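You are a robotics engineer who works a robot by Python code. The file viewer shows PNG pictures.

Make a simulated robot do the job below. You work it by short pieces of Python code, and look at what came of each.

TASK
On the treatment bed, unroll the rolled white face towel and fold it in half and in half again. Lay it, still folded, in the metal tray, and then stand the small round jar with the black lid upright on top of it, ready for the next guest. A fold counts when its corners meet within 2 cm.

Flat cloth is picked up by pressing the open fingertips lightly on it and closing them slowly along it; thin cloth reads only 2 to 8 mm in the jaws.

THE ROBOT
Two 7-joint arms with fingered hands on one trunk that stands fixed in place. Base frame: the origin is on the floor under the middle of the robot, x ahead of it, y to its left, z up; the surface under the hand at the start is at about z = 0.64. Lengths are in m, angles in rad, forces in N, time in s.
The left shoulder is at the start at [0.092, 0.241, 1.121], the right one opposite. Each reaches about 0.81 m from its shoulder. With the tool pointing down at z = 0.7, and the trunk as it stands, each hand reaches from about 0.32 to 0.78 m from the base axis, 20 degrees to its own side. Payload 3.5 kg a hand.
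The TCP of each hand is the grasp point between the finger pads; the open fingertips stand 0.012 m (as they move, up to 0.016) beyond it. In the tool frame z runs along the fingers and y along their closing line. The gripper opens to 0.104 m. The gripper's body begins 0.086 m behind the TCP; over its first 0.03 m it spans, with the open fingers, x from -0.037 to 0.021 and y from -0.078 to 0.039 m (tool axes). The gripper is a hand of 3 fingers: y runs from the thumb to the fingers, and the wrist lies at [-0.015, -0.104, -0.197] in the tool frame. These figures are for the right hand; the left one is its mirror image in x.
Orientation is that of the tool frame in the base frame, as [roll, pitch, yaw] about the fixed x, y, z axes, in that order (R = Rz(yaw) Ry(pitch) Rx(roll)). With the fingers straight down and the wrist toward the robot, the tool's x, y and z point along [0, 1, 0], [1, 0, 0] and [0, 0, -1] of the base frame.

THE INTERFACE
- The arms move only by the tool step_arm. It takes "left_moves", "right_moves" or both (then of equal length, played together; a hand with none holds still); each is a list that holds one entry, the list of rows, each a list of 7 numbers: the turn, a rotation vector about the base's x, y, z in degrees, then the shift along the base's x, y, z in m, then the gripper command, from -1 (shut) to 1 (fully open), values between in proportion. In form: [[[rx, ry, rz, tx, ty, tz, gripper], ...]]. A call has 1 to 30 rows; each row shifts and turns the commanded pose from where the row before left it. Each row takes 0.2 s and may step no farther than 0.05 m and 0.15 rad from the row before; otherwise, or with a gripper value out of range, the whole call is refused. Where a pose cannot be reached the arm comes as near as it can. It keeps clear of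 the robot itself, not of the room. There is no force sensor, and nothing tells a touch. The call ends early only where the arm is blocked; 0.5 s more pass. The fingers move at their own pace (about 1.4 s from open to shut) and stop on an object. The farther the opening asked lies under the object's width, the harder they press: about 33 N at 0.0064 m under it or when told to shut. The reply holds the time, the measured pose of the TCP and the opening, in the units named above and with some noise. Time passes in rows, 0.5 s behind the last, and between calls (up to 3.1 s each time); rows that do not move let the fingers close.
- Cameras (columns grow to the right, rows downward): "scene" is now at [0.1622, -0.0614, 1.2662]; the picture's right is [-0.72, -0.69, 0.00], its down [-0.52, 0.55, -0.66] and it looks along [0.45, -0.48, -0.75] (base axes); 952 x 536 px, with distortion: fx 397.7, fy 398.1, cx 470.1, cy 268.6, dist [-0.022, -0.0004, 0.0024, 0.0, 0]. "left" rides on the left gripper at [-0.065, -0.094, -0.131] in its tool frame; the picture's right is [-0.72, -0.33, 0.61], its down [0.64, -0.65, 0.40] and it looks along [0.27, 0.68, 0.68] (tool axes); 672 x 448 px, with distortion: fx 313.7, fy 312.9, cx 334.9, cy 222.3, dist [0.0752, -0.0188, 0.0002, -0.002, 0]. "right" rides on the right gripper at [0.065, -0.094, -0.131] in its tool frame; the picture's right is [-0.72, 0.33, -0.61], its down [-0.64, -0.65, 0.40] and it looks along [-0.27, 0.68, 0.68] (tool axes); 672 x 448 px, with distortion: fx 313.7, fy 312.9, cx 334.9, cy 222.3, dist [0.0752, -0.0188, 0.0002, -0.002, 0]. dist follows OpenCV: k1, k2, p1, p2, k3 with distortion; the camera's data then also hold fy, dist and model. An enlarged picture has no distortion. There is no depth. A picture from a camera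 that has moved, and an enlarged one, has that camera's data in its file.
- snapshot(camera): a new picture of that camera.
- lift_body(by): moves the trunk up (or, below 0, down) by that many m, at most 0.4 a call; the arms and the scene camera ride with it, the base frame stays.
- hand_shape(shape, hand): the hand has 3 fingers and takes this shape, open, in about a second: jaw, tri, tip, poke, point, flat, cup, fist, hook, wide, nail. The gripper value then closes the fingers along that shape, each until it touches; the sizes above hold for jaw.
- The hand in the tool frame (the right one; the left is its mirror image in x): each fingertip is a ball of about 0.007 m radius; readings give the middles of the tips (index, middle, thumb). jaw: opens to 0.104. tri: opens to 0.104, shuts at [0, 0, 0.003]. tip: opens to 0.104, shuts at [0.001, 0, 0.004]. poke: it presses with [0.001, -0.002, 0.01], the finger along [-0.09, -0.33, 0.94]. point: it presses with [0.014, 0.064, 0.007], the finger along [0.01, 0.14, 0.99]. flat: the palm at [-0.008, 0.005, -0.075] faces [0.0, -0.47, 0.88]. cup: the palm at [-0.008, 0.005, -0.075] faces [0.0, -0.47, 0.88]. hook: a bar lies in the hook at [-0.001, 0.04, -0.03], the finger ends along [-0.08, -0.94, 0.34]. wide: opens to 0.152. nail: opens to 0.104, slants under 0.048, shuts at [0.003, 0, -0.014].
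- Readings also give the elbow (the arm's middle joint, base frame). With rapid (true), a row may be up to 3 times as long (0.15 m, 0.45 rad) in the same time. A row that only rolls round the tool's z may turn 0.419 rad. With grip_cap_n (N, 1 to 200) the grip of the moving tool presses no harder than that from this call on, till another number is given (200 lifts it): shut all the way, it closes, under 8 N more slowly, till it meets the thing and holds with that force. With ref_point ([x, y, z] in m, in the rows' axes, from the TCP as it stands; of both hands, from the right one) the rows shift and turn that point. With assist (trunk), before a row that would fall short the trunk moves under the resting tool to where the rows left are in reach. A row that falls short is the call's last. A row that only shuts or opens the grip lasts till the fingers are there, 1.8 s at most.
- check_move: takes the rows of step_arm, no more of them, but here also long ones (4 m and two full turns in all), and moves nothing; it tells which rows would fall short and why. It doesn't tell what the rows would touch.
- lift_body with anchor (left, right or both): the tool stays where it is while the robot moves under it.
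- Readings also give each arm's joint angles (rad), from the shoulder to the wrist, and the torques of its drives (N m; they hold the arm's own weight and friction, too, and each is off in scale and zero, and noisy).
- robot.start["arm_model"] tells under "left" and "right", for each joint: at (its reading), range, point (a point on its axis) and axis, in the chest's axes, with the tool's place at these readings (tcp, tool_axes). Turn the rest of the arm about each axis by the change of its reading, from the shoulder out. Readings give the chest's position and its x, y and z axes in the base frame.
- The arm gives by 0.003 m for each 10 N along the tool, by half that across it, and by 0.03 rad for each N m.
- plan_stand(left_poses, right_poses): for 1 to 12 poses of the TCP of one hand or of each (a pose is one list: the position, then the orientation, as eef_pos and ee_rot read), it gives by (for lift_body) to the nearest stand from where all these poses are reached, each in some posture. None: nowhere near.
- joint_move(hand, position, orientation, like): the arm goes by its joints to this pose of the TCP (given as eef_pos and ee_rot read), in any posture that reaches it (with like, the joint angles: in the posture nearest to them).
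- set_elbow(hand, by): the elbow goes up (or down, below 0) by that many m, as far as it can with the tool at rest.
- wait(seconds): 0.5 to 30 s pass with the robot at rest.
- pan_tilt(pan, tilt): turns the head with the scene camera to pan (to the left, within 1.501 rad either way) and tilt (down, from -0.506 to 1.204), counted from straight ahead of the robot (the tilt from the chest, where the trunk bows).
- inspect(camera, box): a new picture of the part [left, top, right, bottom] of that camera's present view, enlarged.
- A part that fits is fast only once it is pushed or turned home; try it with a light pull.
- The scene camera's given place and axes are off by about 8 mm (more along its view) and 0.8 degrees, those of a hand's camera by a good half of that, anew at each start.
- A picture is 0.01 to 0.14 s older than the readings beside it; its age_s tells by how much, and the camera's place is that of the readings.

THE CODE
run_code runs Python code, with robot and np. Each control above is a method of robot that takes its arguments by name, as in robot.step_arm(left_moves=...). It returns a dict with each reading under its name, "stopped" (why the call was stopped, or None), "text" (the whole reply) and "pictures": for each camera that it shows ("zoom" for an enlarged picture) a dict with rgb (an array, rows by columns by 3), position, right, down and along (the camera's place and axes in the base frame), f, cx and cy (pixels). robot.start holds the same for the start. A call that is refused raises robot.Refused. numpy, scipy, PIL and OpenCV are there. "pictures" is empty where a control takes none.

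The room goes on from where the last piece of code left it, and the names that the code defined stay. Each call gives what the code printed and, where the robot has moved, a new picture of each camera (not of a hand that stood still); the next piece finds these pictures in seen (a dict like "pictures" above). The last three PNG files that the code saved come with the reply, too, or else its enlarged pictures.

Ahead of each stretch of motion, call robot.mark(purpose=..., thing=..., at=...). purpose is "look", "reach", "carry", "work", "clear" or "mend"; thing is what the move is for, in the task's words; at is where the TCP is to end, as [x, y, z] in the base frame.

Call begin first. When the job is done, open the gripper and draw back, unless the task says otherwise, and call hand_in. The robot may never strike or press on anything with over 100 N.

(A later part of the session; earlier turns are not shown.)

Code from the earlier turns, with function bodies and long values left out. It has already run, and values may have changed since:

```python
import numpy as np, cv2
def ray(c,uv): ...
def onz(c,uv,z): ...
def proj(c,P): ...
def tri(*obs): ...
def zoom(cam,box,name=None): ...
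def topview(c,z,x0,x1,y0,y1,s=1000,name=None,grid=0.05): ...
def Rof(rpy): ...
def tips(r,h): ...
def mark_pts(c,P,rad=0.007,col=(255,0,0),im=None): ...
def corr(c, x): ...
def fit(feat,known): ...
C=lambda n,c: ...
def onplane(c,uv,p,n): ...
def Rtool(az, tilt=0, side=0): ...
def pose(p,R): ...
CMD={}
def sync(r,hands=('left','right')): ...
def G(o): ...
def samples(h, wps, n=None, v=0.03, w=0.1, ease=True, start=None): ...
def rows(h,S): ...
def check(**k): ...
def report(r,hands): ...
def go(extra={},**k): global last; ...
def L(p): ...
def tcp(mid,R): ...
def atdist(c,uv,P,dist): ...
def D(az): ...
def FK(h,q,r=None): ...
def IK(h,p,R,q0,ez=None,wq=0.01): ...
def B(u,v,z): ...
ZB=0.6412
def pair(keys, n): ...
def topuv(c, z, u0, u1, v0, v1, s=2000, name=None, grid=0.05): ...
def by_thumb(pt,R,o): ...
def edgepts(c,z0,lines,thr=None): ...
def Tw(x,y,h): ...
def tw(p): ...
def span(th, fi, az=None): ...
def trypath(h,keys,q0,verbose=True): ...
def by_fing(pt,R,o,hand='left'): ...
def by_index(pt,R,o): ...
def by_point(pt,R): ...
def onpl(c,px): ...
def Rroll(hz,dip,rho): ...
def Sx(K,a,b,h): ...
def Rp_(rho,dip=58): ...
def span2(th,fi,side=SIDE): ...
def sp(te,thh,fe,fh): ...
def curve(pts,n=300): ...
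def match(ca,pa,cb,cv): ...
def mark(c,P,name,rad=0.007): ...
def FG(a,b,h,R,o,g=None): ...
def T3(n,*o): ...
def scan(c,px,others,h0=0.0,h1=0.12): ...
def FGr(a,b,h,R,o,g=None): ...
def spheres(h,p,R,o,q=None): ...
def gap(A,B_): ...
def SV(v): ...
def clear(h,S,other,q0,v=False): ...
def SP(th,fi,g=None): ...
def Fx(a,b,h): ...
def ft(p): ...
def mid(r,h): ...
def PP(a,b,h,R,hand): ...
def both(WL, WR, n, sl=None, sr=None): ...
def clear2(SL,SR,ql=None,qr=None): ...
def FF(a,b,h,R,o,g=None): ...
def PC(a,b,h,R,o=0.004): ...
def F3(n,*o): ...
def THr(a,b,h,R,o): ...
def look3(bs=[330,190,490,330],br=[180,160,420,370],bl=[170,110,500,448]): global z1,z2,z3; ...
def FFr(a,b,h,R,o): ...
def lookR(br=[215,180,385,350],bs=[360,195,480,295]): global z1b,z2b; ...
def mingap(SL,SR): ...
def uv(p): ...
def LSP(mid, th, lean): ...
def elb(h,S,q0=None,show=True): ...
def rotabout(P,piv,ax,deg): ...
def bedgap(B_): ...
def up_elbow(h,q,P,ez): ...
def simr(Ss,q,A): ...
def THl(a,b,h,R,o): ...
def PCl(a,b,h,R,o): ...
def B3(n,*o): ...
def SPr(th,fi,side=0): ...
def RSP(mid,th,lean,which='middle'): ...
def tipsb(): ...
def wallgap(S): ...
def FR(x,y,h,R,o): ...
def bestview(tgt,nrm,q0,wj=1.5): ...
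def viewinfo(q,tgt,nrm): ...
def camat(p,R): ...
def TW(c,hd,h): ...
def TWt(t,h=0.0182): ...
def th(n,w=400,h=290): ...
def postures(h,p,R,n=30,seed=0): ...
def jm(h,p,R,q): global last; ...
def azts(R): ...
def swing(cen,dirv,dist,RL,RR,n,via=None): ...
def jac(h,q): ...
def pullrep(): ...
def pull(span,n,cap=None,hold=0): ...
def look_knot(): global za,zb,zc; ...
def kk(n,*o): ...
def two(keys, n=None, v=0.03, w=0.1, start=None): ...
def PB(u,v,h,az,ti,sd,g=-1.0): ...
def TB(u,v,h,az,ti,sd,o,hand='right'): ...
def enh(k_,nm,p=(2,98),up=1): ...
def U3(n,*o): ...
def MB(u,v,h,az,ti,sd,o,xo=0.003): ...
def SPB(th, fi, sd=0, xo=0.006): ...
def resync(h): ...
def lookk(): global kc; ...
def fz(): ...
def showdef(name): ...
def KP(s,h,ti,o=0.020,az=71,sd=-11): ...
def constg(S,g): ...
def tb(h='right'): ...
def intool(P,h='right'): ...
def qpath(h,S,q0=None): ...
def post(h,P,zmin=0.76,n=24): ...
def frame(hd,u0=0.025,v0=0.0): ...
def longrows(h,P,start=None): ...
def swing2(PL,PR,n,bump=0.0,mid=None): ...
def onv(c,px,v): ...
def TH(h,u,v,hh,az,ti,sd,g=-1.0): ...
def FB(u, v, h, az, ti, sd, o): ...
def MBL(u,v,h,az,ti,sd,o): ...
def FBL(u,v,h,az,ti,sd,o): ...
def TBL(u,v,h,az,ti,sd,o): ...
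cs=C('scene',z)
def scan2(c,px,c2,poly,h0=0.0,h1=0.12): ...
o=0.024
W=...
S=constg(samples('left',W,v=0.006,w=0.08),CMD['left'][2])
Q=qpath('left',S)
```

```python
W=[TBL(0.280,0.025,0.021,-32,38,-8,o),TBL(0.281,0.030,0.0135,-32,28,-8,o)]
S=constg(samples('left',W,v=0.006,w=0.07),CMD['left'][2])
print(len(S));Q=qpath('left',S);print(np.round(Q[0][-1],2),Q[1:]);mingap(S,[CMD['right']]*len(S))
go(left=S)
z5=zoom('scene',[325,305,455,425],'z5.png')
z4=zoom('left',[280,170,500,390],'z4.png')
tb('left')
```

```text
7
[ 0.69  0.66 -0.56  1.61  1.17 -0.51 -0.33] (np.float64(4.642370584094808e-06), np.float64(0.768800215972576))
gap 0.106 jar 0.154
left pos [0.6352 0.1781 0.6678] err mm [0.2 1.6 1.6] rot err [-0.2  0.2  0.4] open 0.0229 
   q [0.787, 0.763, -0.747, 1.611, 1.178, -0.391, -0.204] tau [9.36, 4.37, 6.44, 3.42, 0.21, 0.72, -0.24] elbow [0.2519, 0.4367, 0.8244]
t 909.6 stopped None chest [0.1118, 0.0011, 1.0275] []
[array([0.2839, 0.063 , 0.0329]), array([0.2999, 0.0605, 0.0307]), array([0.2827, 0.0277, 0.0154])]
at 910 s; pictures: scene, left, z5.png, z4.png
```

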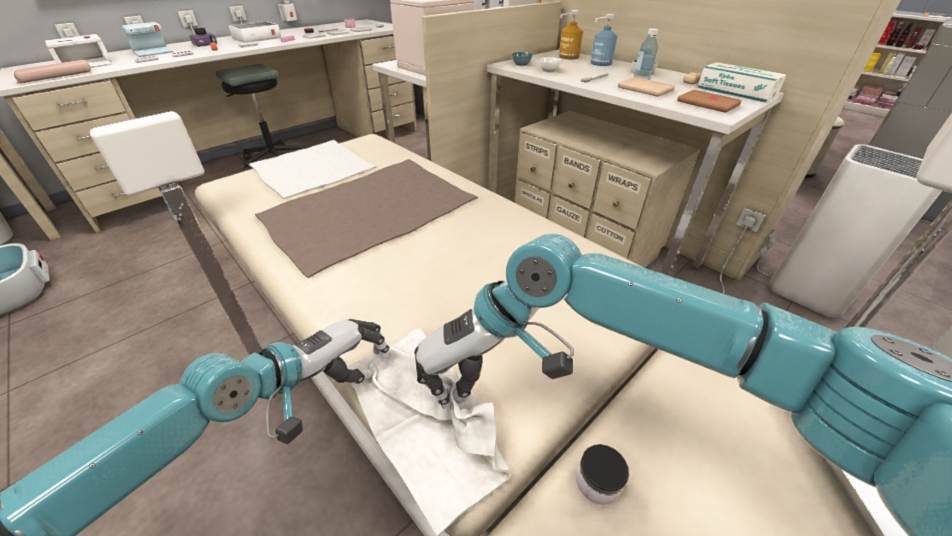

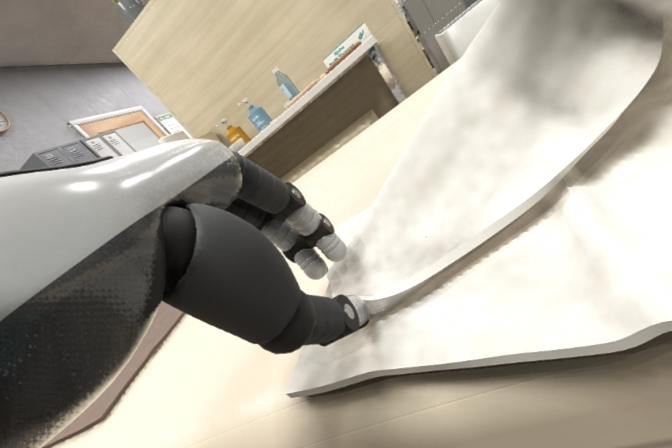

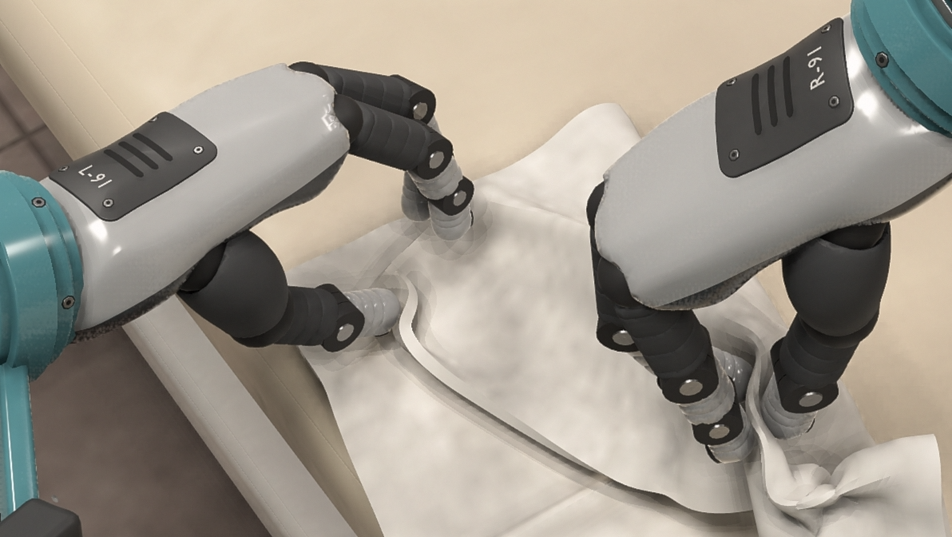

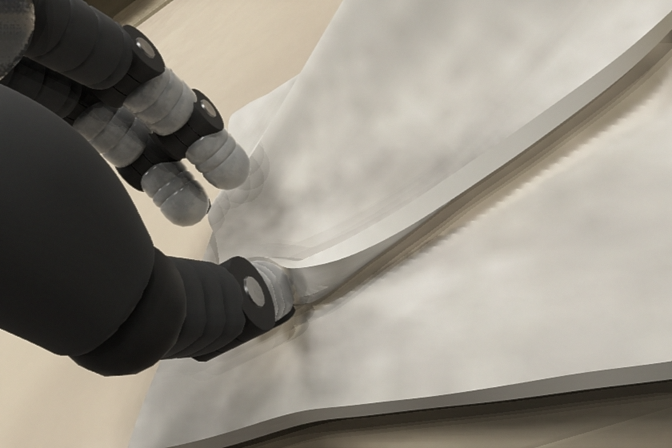

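```python
W=[TBL(0.280,0.032,0.0112,-32,8,-5,o)]
S=constg(samples('left',W,v=0.006,w=0.08),CMD['left'][2])
print(len(S));Q=qpath('left',S);print(np.round(Q[0][-1],2),Q[1:]);mingap(S,[CMD['right']]*len(S))
go(left=S)
z5=zoom('scene',[325,305,455,425],'z5.png')
z4=zoom('left',[280,170,500,390],'z4.png')
tb('left')
```

```text
6
[ 0.98  0.65 -0.81  1.56  0.95 -0.85  0.05] (np.float64(1.089799104901071e-06), np.float64(0.824101435566559))
gap 0.080 jar 0.154
left pos [0.6375 0.1722 0.6593] err mm [-0.8 -0.5  1.3] rot err [0.1 0.1 0.3] open 0.0246 
   q [0.981, 0.654, -0.803, 1.557, 0.946, -0.857, 0.049] tau [9.86, 3.3, 5.8, 2.86, 0.21, 0.59, -0.31] elbow [0.3035, 0.4078, 0.8369]
t 911.5 stopped None chest [0.1117, 0.0011, 1.0275] []
[array([0.2815, 0.0698, 0.0174]), array([0.2975, 0.0664, 0.016 ]), array([0.2796, 0.0306, 0.0133])]
at 911 s; pictures: scene, left, z5.png, z4.png
```

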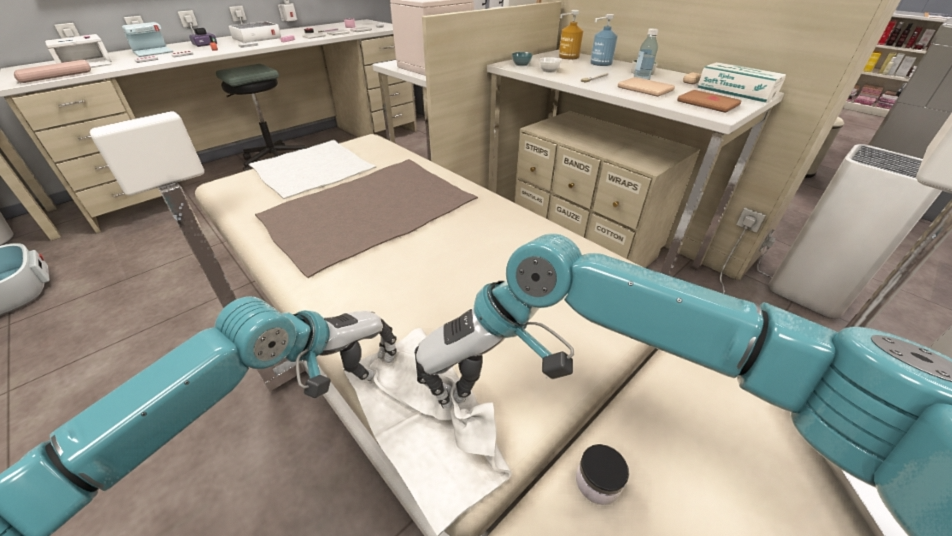

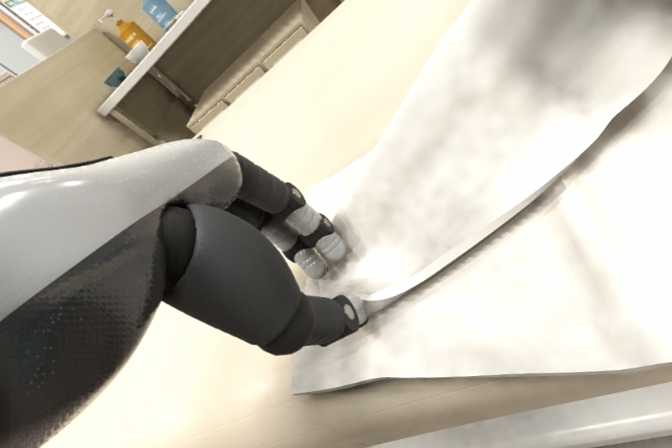

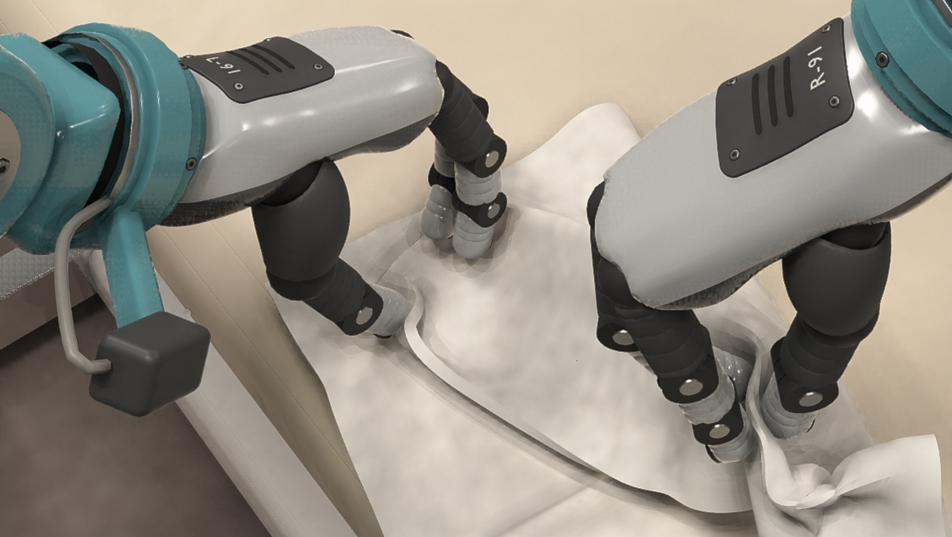

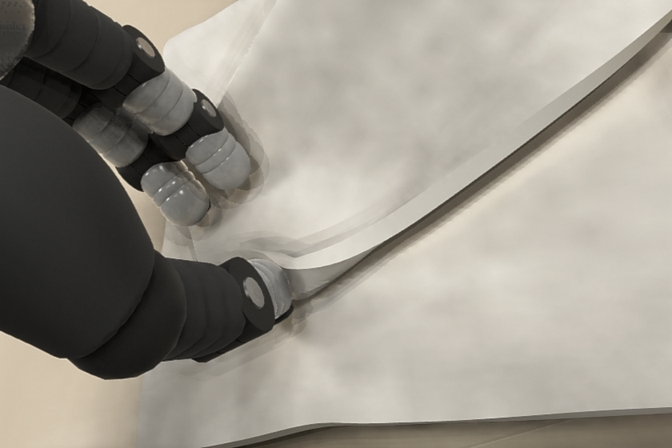

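```python
p,R,g=CMD['left']
S=[(p,R,gg) for gg in(-0.65,-0.75,-0.85,-0.95,-1,-1)]
go(left=S,extra=dict(grip_cap_n=8))
z5=zoom('scene',[325,305,455,425],'z5.png')
z4=zoom('left',[280,170,500,390],'z4.png')
tb('left')
```

```text
left pos [0.6374 0.1722 0.659 ] err mm [-0.9 -0.5  1. ] rot err [ 0.  -0.   0.3] open 0.0096 
   q [0.979, 0.654, -0.803, 1.557, 0.946, -0.855, 0.047] tau [10.75, 3.74, 6.0, 3.06, 0.2, 0.64, -0.29] elbow [0.3035, 0.4078, 0.8369]
t 913.4 stopped None chest [0.1117, 0.0011, 1.0275] []
[array([0.2799, 0.059 , 0.0176]), array([0.2962, 0.0572, 0.015 ]), array([0.2802, 0.0446, 0.0164])]
at 913 s; pictures: scene, left, z5.png, z4.png
```

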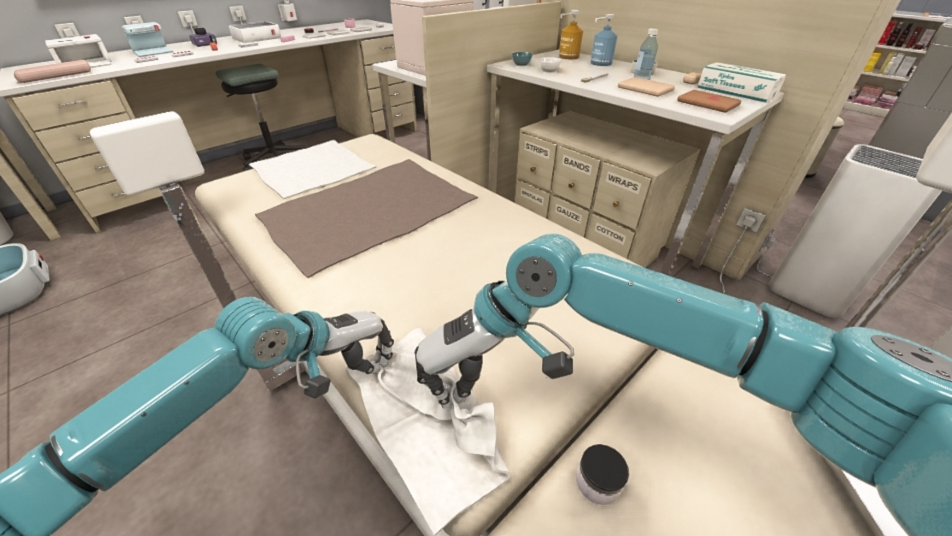

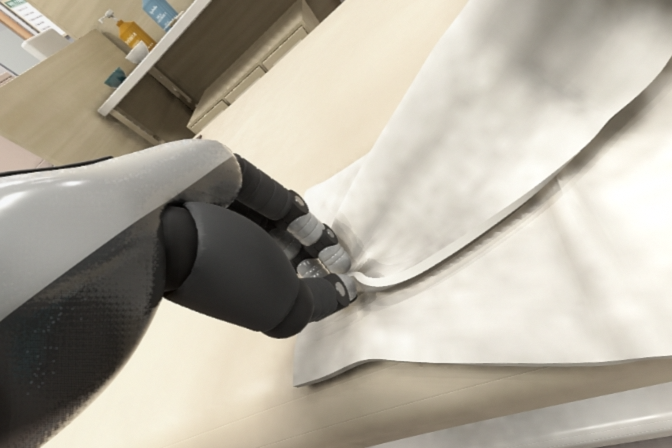

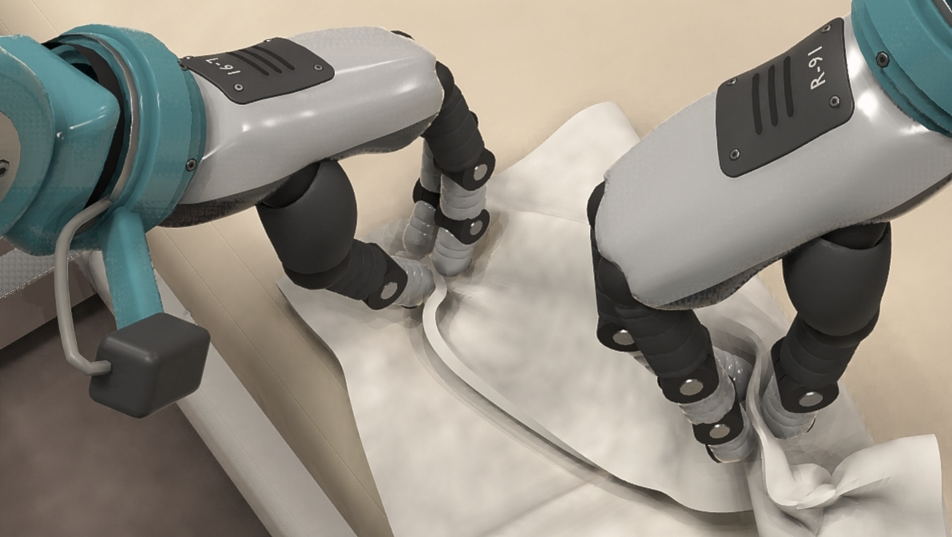

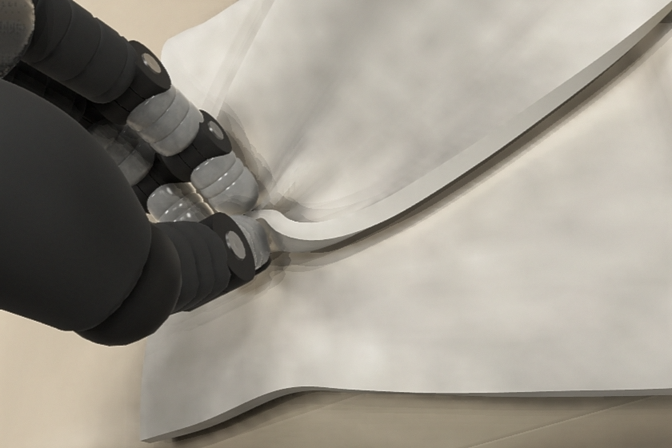

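```python
W=[TH('left',0.284,0.048,0.030,-34,16,-5),TH('left',0.288,0.058,0.052,-36,25,-5)]
S=samples('left',W,v=0.008,w=0.08)
print(len(S));Q=qpath('left',S);print(np.round(Q[0][-1],2),Q[1:]);mingap(S,[CMD['right']]*len(S))
robot.mark(purpose='work',thing='white face towel (top ply of the first fold)',at=list(S[-1][0]))
go(left=S)
z5=zoom('scene',[325,295,455,425],'z5.png')
z4=zoom('left',[250,170,500,420],'z4.png')
tb('left')
```

```text
7
[ 0.9   0.73 -0.74  1.61  1.15 -0.55 -0.2 ] (np.float64(5.693768421564808e-07), np.float64(0.8331207305526653))
gap 0.082 jar 0.154
left pos [0.6528 0.1683 0.6961] err mm [ 1.  -0.1 -0.1] rot err [-0.1  0.2  0.1] open 0.0048 
   q [0.895, 0.726, -0.738, 1.604, 1.159, -0.559, -0.204] tau [10.01, 4.13, 6.44, 3.25, 0.32, 0.81, -0.24] elbow [0.2806, 0.4256, 0.8354]
t 915.4 stopped None chest [0.1118, 0.0011, 1.0275] []
[array([0.2861, 0.0712, 0.0561]), array([0.3027, 0.071 , 0.0547]), array([0.2886, 0.0588, 0.0519])]
at 916 s; pictures: scene, left, z5.png, z4.png
```

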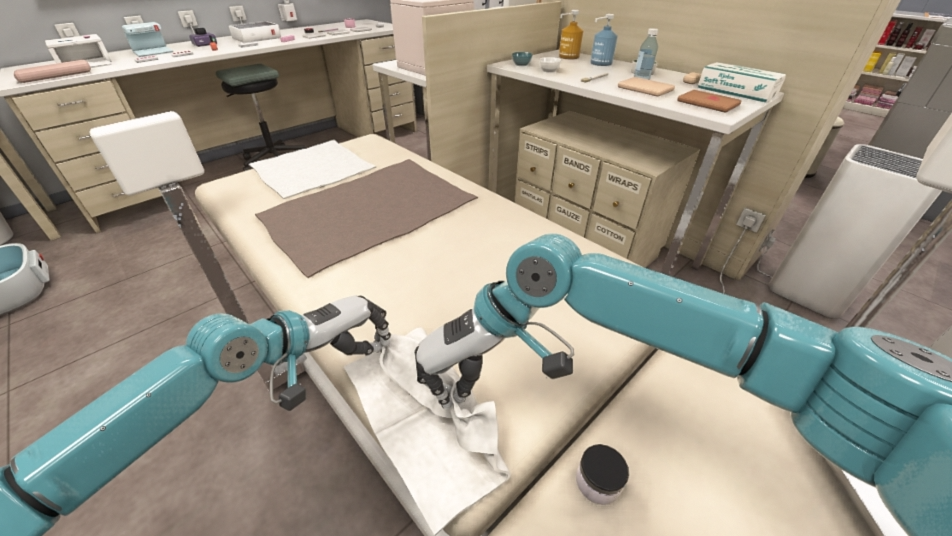

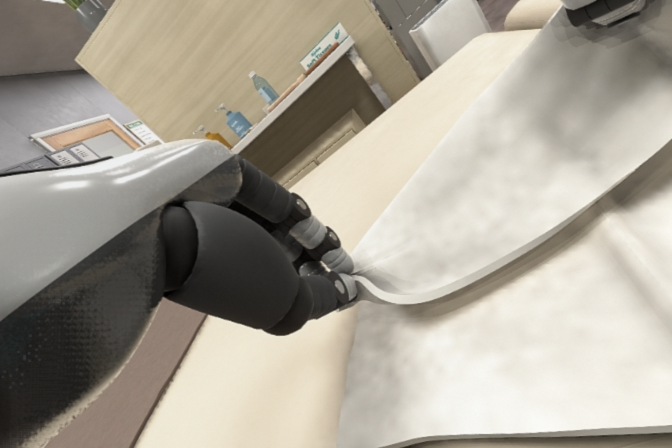

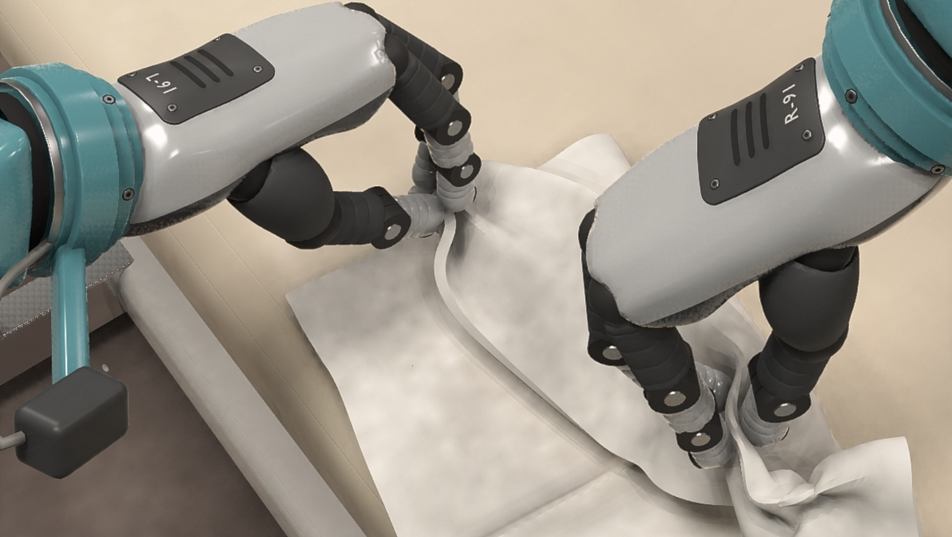

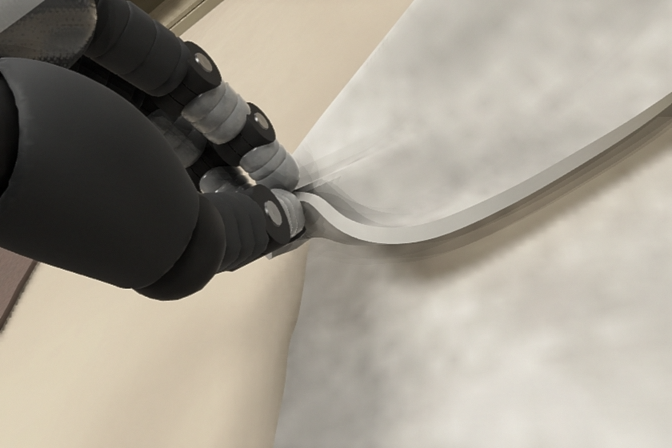

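```python
KL=[TH('left',0.296,0.090,0.095,-40,28,-5),TH('left',0.303,0.122,0.130,-42,28,-5)]
KR=[PB(0.124,0.080,0.098,96,0,0,-1),PB(0.123,0.094,0.106,96,0,0,-1)]
SL,SR=two(list(zip(KL,KR)),v=0.014)
print(len(SL));
for h,S in(('left',SL),('right',SR)):
    Q=qpath(h,S);print(np.round(Q[0][-1],2),Q[1:])
mingap(SL,SR)
go(left=SL,right=SR)
z=zoom('scene',[300,290,560,536],'z.png');cs=C('scene',z)
im=topuv(cs,ZB+0.002,0.0,0.38,-0.06,0.18,s=2400,name='t.png')
tb('left');tb('right')
```

```text
9
[ 1.15  0.59 -0.75  1.41  1.37 -0.7  -0.41] (np.float64(6.59589228849045e-07), np.float64(0.8339310485897108))
[ 1.58  0.29 -1.36  1.36  1.68 -1.12 -0.74] (np.float64(2.582853189820628e-07), np.float64(0.9296419456868114))
gap 0.100 jar 0.154
left pos [0.7074 0.1335 0.7758] err mm [-0.5 -0.9  1.4] rot err [-0.   0.3  0.5] open 0.0047 
   q [1.154, 0.59, -0.747, 1.412, 1.354, -0.703, -0.386] tau [13.05, 2.8, 6.42, 3.47, 0.34, 0.83, -0.22] elbow [0.3413, 0.3897, 0.8622]
right pos [0.5578 0.0269 0.7471] err mm [-0.3  0.7 -0.1] rot err [ 0.1 -0.3 -0.2] open 0.0 
   q [1.59, 0.302, -1.375, 1.375, 1.682, -1.1, -0.728] tau [15.33, -0.57, 6.42, 1.26, 0.48, 0.28, 0.0] elbow [0.4173, -0.3004, 0.9375]
t 917.7 stopped None chest [0.1119, 0.001, 1.0273] []
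[array([0.2983, 0.1341, 0.1362]), array([0.3148, 0.1355, 0.1348]), array([0.3023, 0.1227, 0.1306])]
[array([0.1214, 0.0854, 0.1014]), array([0.1358, 0.0974, 0.1012]), array([0.1164, 0.1012, 0.1013])]
at 918 s; pictures: scene, right, left, z.png, t.png
```

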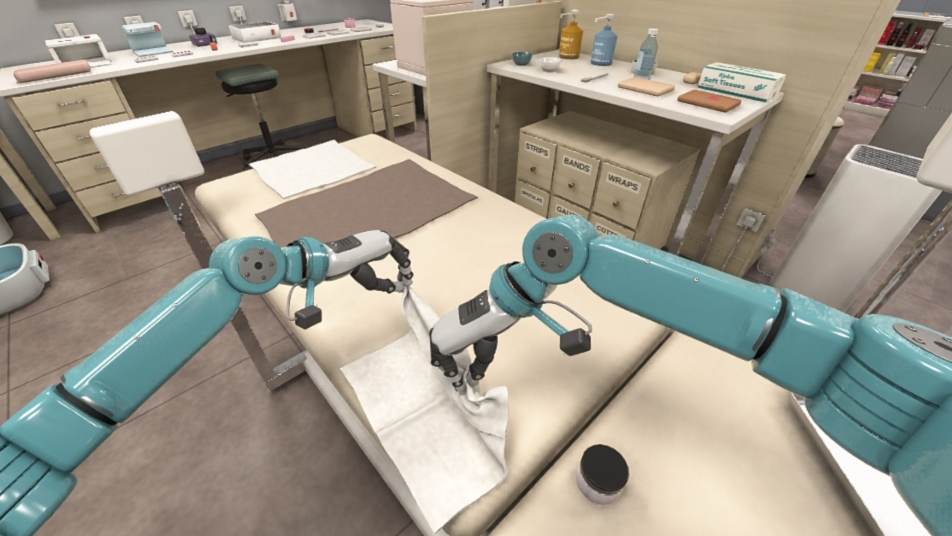

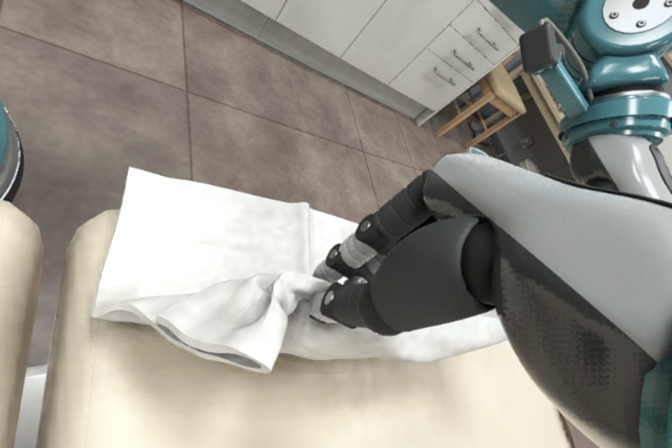

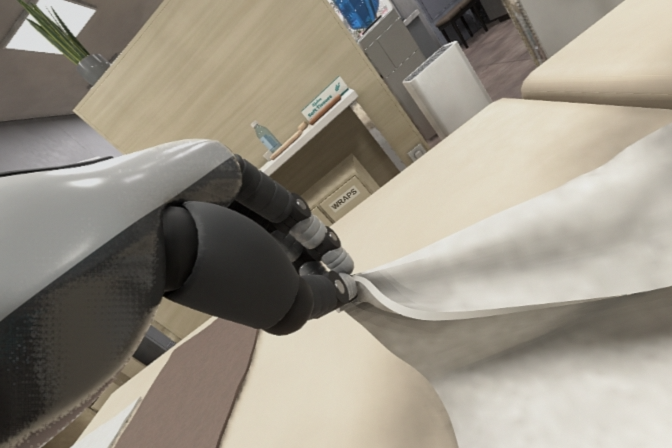

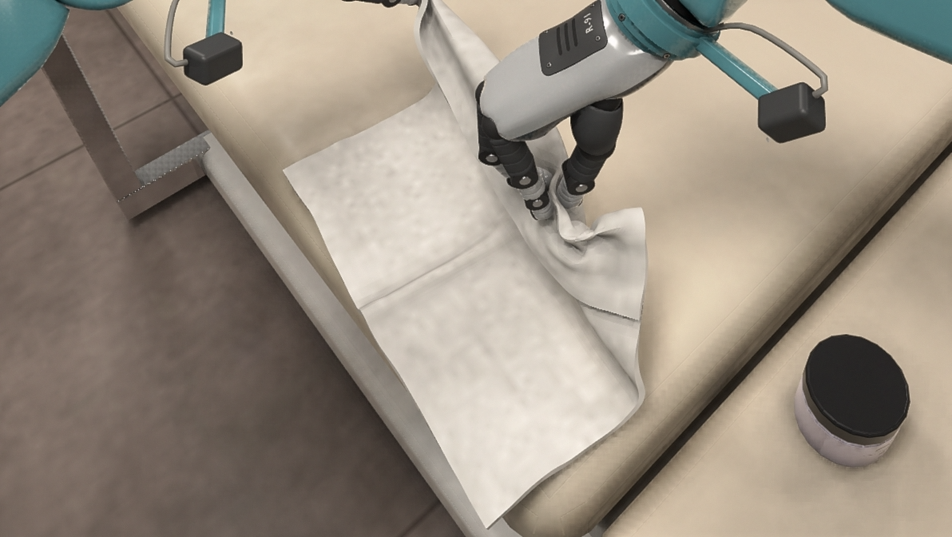

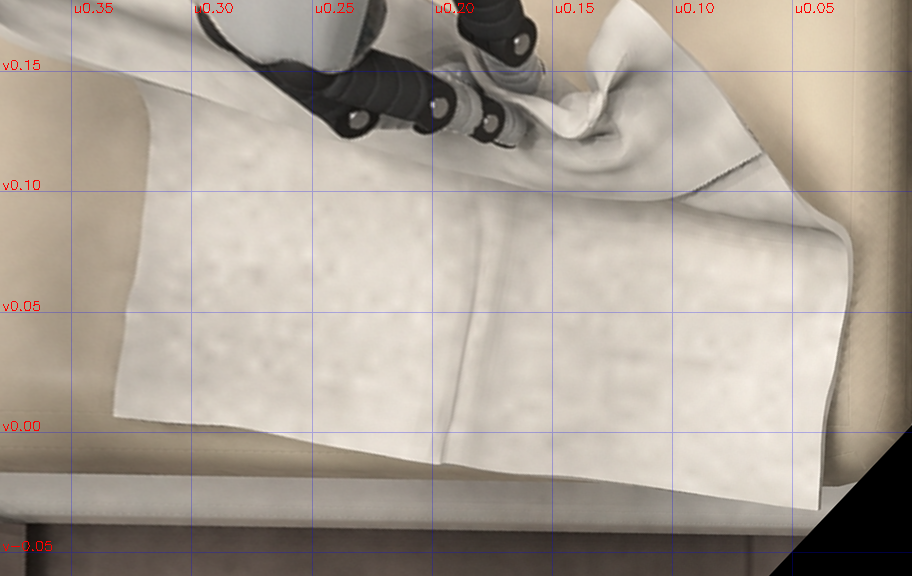

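```python
KL=[TH('left',0.300,0.152,0.138,-42,28,-5)]
KR=[PB(0.121,0.168,0.104,96,0,0,-1)]
SL,SR=two(list(zip(KL,KR)),v=0.014)
print(len(SL));
for h,S in(('left',SL),('right',SR)):
    Q=qpath(h,S);print(np.round(Q[0][-1],2),Q[1:])
mingap(SL,SR)
r=check(left=SL,right=SR)
if 'every row' in r['text']:
    go(left=SL,right=SR)
    z=zoom('scene',[300,270,580,536],'z.png');cs=C('scene',z)
    im=topuv(cs,ZB+0.002,0.0,0.38,-0.06,0.18,s=2400,name='t.png')
    tb('left');tb('right')
```

```text
7
[ 1.22  0.51 -0.77  1.31  1.34 -0.71 -0.4 ] (np.float64(2.434372752576233e-07), np.float64(0.8612272405030867))
[ 1.6   0.3  -1.32  1.11  1.78 -1.21 -1.  ] (np.float64(6.212908849021936e-07), np.float64(0.9406156557823389))
gap 0.103 jar 0.145
every row is in reach
left fingertips at the last pose, as now bent (base frame): [[0.729, 0.101, 0.785], [0.741, 0.113, 0.784], [0.723, 0.113, 0.78]]
right fingertips at the last pose, as now bent (base frame): [[0.6, -0.023, 0.739], [0.619, -0.021, 0.739], [0.609, -0.038, 0.739]]
left pos [0.728  0.1118 0.7833] err mm [1.2 0.3 0.1] rot err [0.  0.3 0.5] open 0.0047 
   q [1.216, 0.506, -0.768, 1.316, 1.326, -0.712, -0.384] tau [13.57, 1.96, 6.32, 3.42, 0.44, 0.87, -0.25] elbow [0.356, 0.3666, 0.8675]
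right pos [ 0.6078 -0.0278  0.7431] err mm [-2.1 -1.1 -2.1] rot err [ 0.1 -0.3 -0.2] open 0.0 
   q [1.588, 0.314, -1.304, 1.136, 1.768, -1.206, -0.986] tau [15.74, -0.18, 5.7, 1.91, 0.4, 0.23, 0.07] elbow [0.4162, -0.3065, 0.9429]
t 919.8 stopped None chest [0.1119, 0.0011, 1.0274] []
[array([0.297 , 0.164 , 0.1437]), array([0.3135, 0.1654, 0.1423]), array([0.301 , 0.1526, 0.1381])]
[array([0.1168, 0.1594, 0.0974]), array([0.1312, 0.1714, 0.0972]), array([0.1117, 0.1751, 0.0973])]
at 920 s; pictures: scene, right, left, z.png, t.png
```

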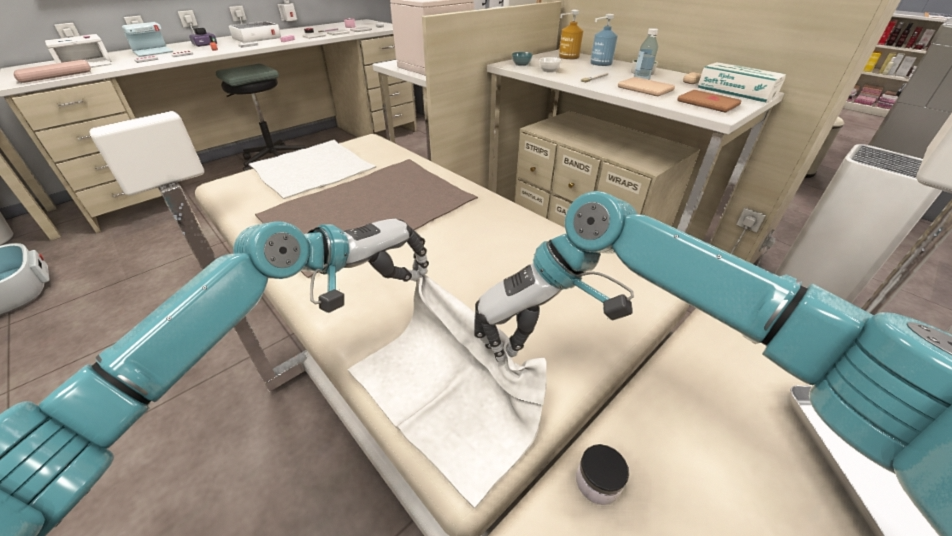

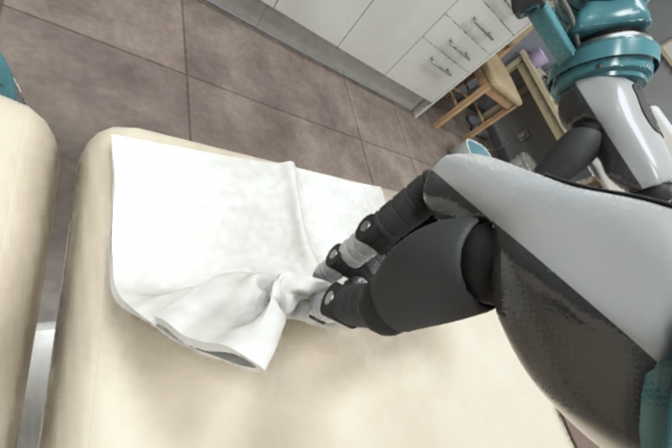

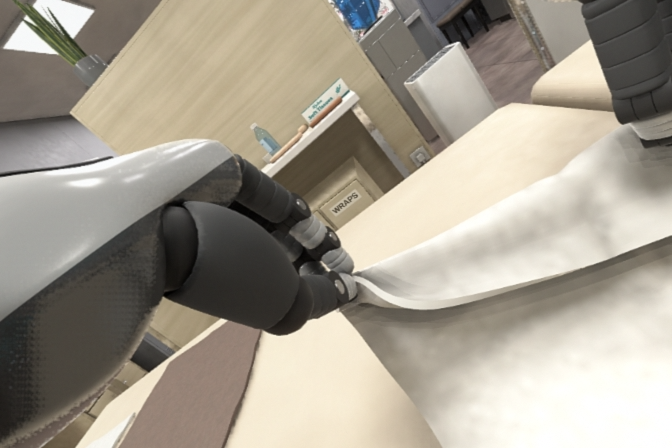

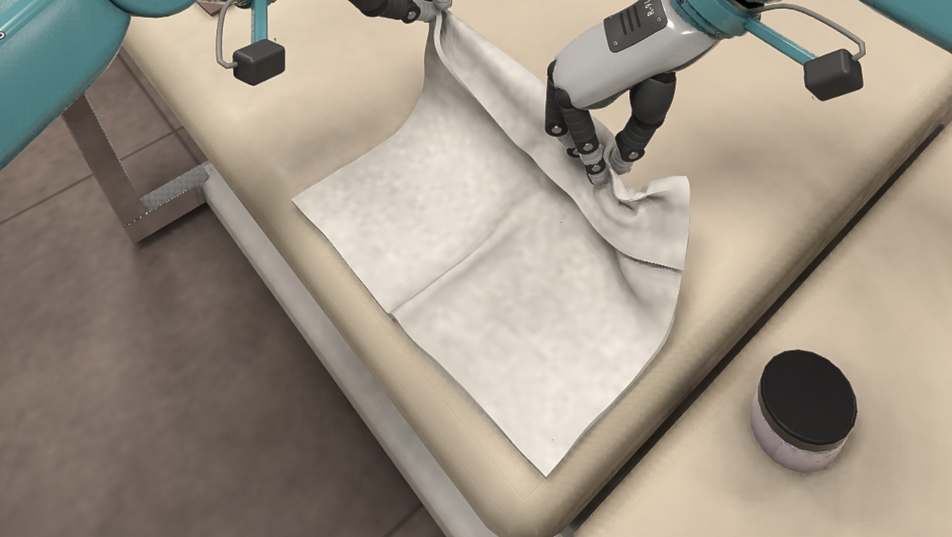

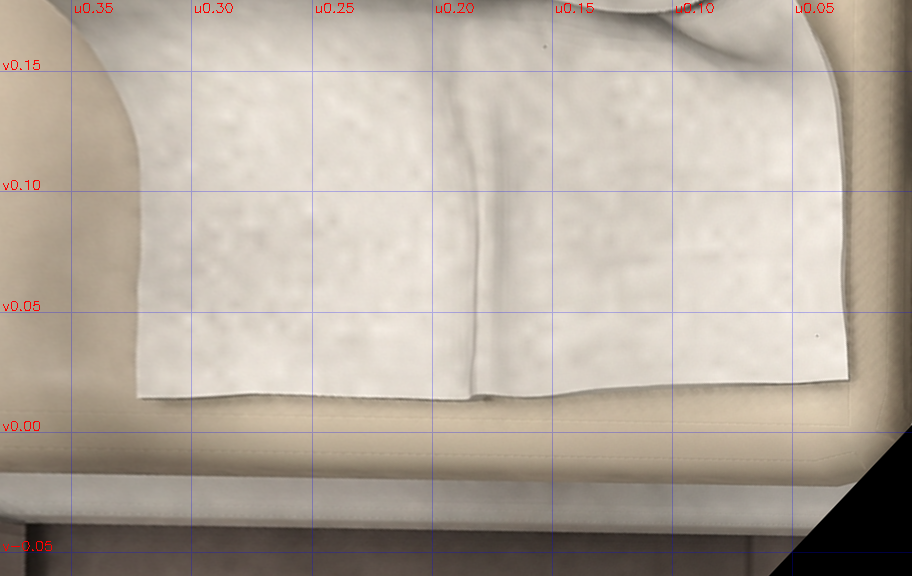

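```python
KL=[TH('left',0.300,0.141,0.150,-43,28,-5),TH('left',0.302,0.092,0.106,-45,33,-5),TH('left',0.303,0.044,0.056,-47,40,-5),TH('left',0.304,0.012,0.026,-48,45,-5)]
KR=[PB(0.120,0.126,0.113,99,0,0,-1),PB(0.120,0.090,0.083,101,0,0,-1),PB(0.120,0.061,0.051,103,0,0,-1),PB(0.120,0.045,0.030,103,0,0,-1)]
SL,SR=two(list(zip(KL,KR)),v=0.012)
print(len(SL));
for h,S in(('left',SL),('right',SR)):
    Q=qpath(h,S);print(np.round(Q[0][-1],2),Q[1:])
mingap(SL,SR)
r=check(left=SL,right=SR)
if 'every row' in r['text']:
    robot.mark(purpose='work',thing='white face towel (first fold)',at=list(SL[-1][0]))
    go(left=SL,right=SR)
    z=zoom('scene',[300,290,570,536],'z.png');cs=C('scene',z)
    im=topuv(cs,ZB+0.004,0.0,0.38,-0.06,0.20,s=2400,name='t.png')
    tb('left');tb('right')
```

```text
23
[ 0.61  0.55 -0.26  1.3   2.05 -0.84 -1.48] (np.float64(7.626829033198442e-07), np.float64(0.780360815653866))
[ 1.45  0.2  -1.43  1.3   1.62 -1.04 -0.86] (np.float64(3.506718207162609e-07), np.float64(0.8984148273580763))
gap 0.114 jar 0.112
every row is in reach
left fingertips at the last pose, as now bent (base frame): [[0.628, 0.203, 0.676], [0.642, 0.213, 0.676], [0.626, 0.213, 0.668]]
right fingertips at the last pose, as now bent (base frame): [[0.51, 0.061, 0.665], [0.529, 0.065, 0.665], [0.521, 0.047, 0.665]]
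left pos [0.6283 0.2118 0.6742] err mm [ 0.5 -0.4  1.9] rot err [0.2 0.4 0.2] open 0.0047 
   q [0.618, 0.569, -0.281, 1.302, 2.063, -0.82, -1.477] tau [9.34, 5.69, 4.82, 3.94, 0.87, 0.0, -0.27] elbow [0.235, 0.3992, 0.7796]
right pos [0.5175 0.057  0.6694] err mm [-3.2 -1.1 -1.8] rot err [ 0.1 -0.1 -0.1] open 0.0 
   q [1.461, 0.211, -1.449, 1.321, 1.627, -1.021, -0.845] tau [14.09, -1.62, 5.94, 1.95, 0.47, 0.28, 0.03] elbow [0.4088, -0.2766, 0.8998]
t 925.2 stopped None chest [0.1118, 0.0011, 1.0274] []
[array([0.3   , 0.0231, 0.0354]), array([0.3152, 0.0234, 0.0348]), array([0.3047, 0.0118, 0.0284])]
[array([0.1141, 0.0358, 0.0237]), array([0.1299, 0.046 , 0.0234]), array([0.111 , 0.052 , 0.0236])]
at 925 s; pictures: scene, right, left, z.png, t.png
```

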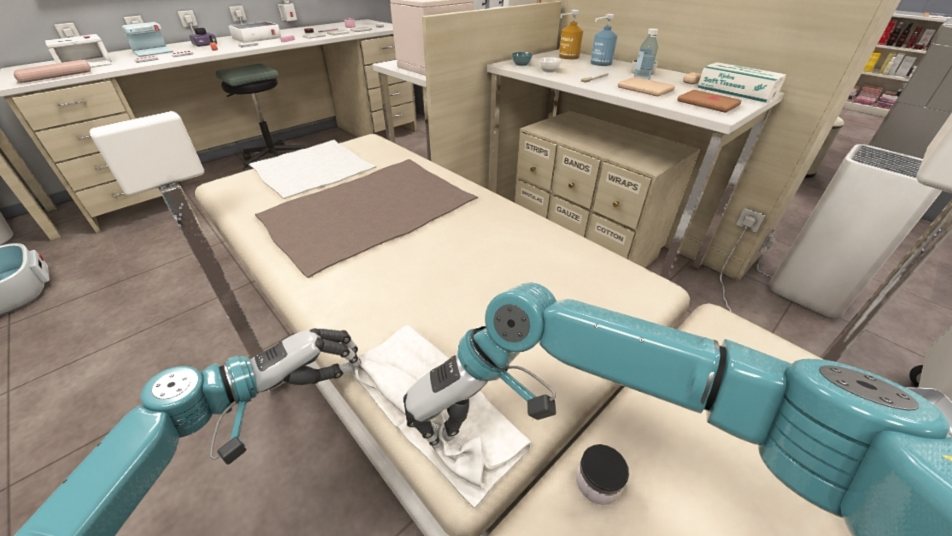

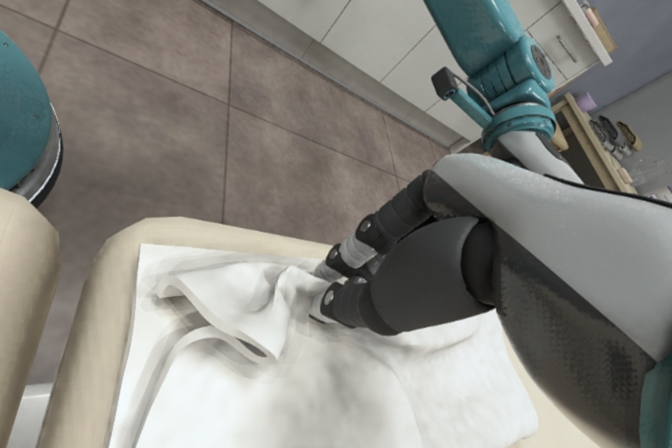

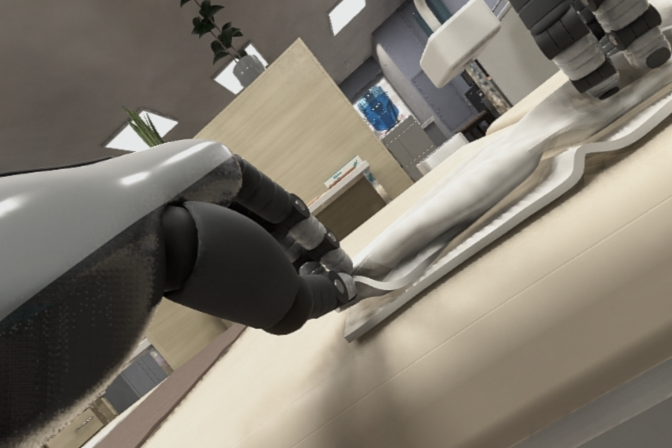

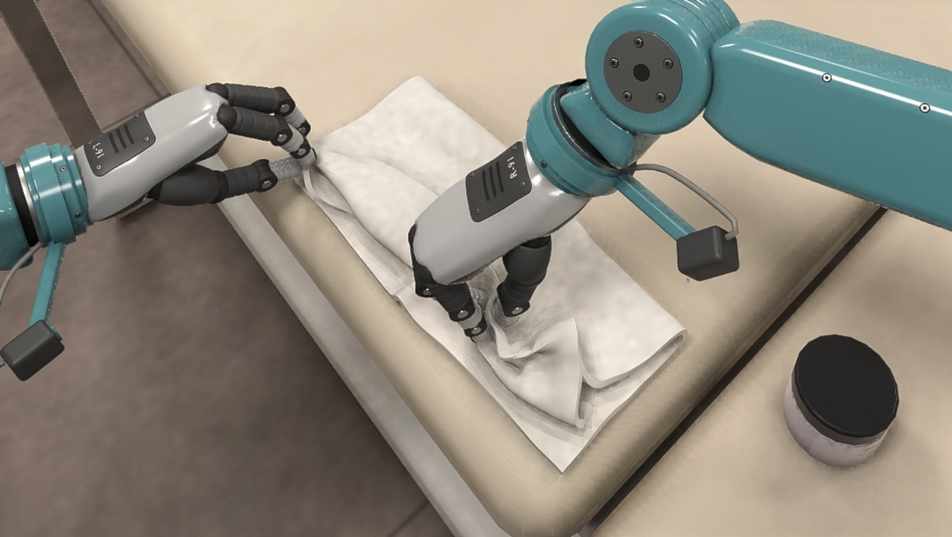

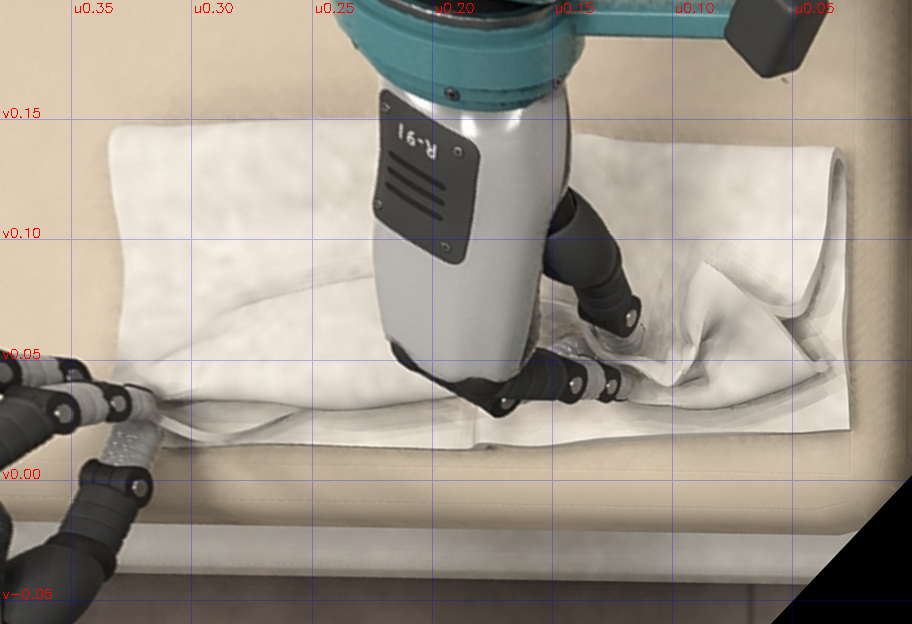

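```python
KL=[TH('left',0.305,-0.008,0.026,-48,45,-5)]
KR=[PB(0.120,0.023,0.031,92,0,0,-1)]
SL,SR=two(list(zip(KL,KR)),v=0.005,w=0.04)
print(len(SL));
for h,S in(('left',SL),('right',SR)):
    Q=qpath(h,S);print(np.round(Q[0][-1],2),Q[1:])
go(left=SL,right=SR)
z=zoom('scene',[300,290,570,536],'z.png');cs=C('scene',z)
im=topuv(cs,ZB+0.004,0.0,0.38,-0.06,0.20,s=2400,name='t.png')
z2=zoom('right',[80,170,440,410],'z2.png');cr=C('right',z2)
tb('left');tb('right')
```

```text
6
[ 0.57  0.6  -0.24  1.33  2.09 -0.84 -1.5 ] (np.float64(9.959039005643702e-08), np.float64(0.7818965297112334))
[ 1.46  0.24 -1.49  1.46  1.45 -0.91 -0.49] (np.float64(6.502802070009112e-07), np.float64(0.8994608604682497))
left pos [0.616  0.2249 0.6732] err mm [ 1.8 -0.9  1.4] rot err [0.2 0.4 0.1] open 0.0047 
   q [0.571, 0.609, -0.262, 1.337, 2.103, -0.829, -1.492] tau [7.93, 6.4, 5.21, 4.2, 0.84, 0.17, -0.23] elbow [0.2225, 0.4077, 0.7861]
right pos [0.503  0.0717 0.6717] err mm [-1.9 -1.6 -0.5] rot err [ 0.4 -0.1 -0.4] open 0.0 
   q [1.456, 0.243, -1.494, 1.478, 1.433, -0.904, -0.469] tau [13.06, -1.36, 6.08, 1.97, 0.35, 0.42, -0.01] elbow [0.4034, -0.283, 0.895]
t 927.0 stopped None chest [0.1127, -0.0005, 1.0283] []
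[array([0.3008, 0.0052, 0.0344]), array([0.3161, 0.0055, 0.0338]), array([ 0.3056, -0.0062,  0.0274])]
[array([0.1162, 0.0147, 0.026 ]), array([0.1297, 0.0278, 0.0258]), array([0.11  , 0.03  , 0.0258])]
at 927 s; pictures: scene, right, left, z.png, t.png, z2.png
```

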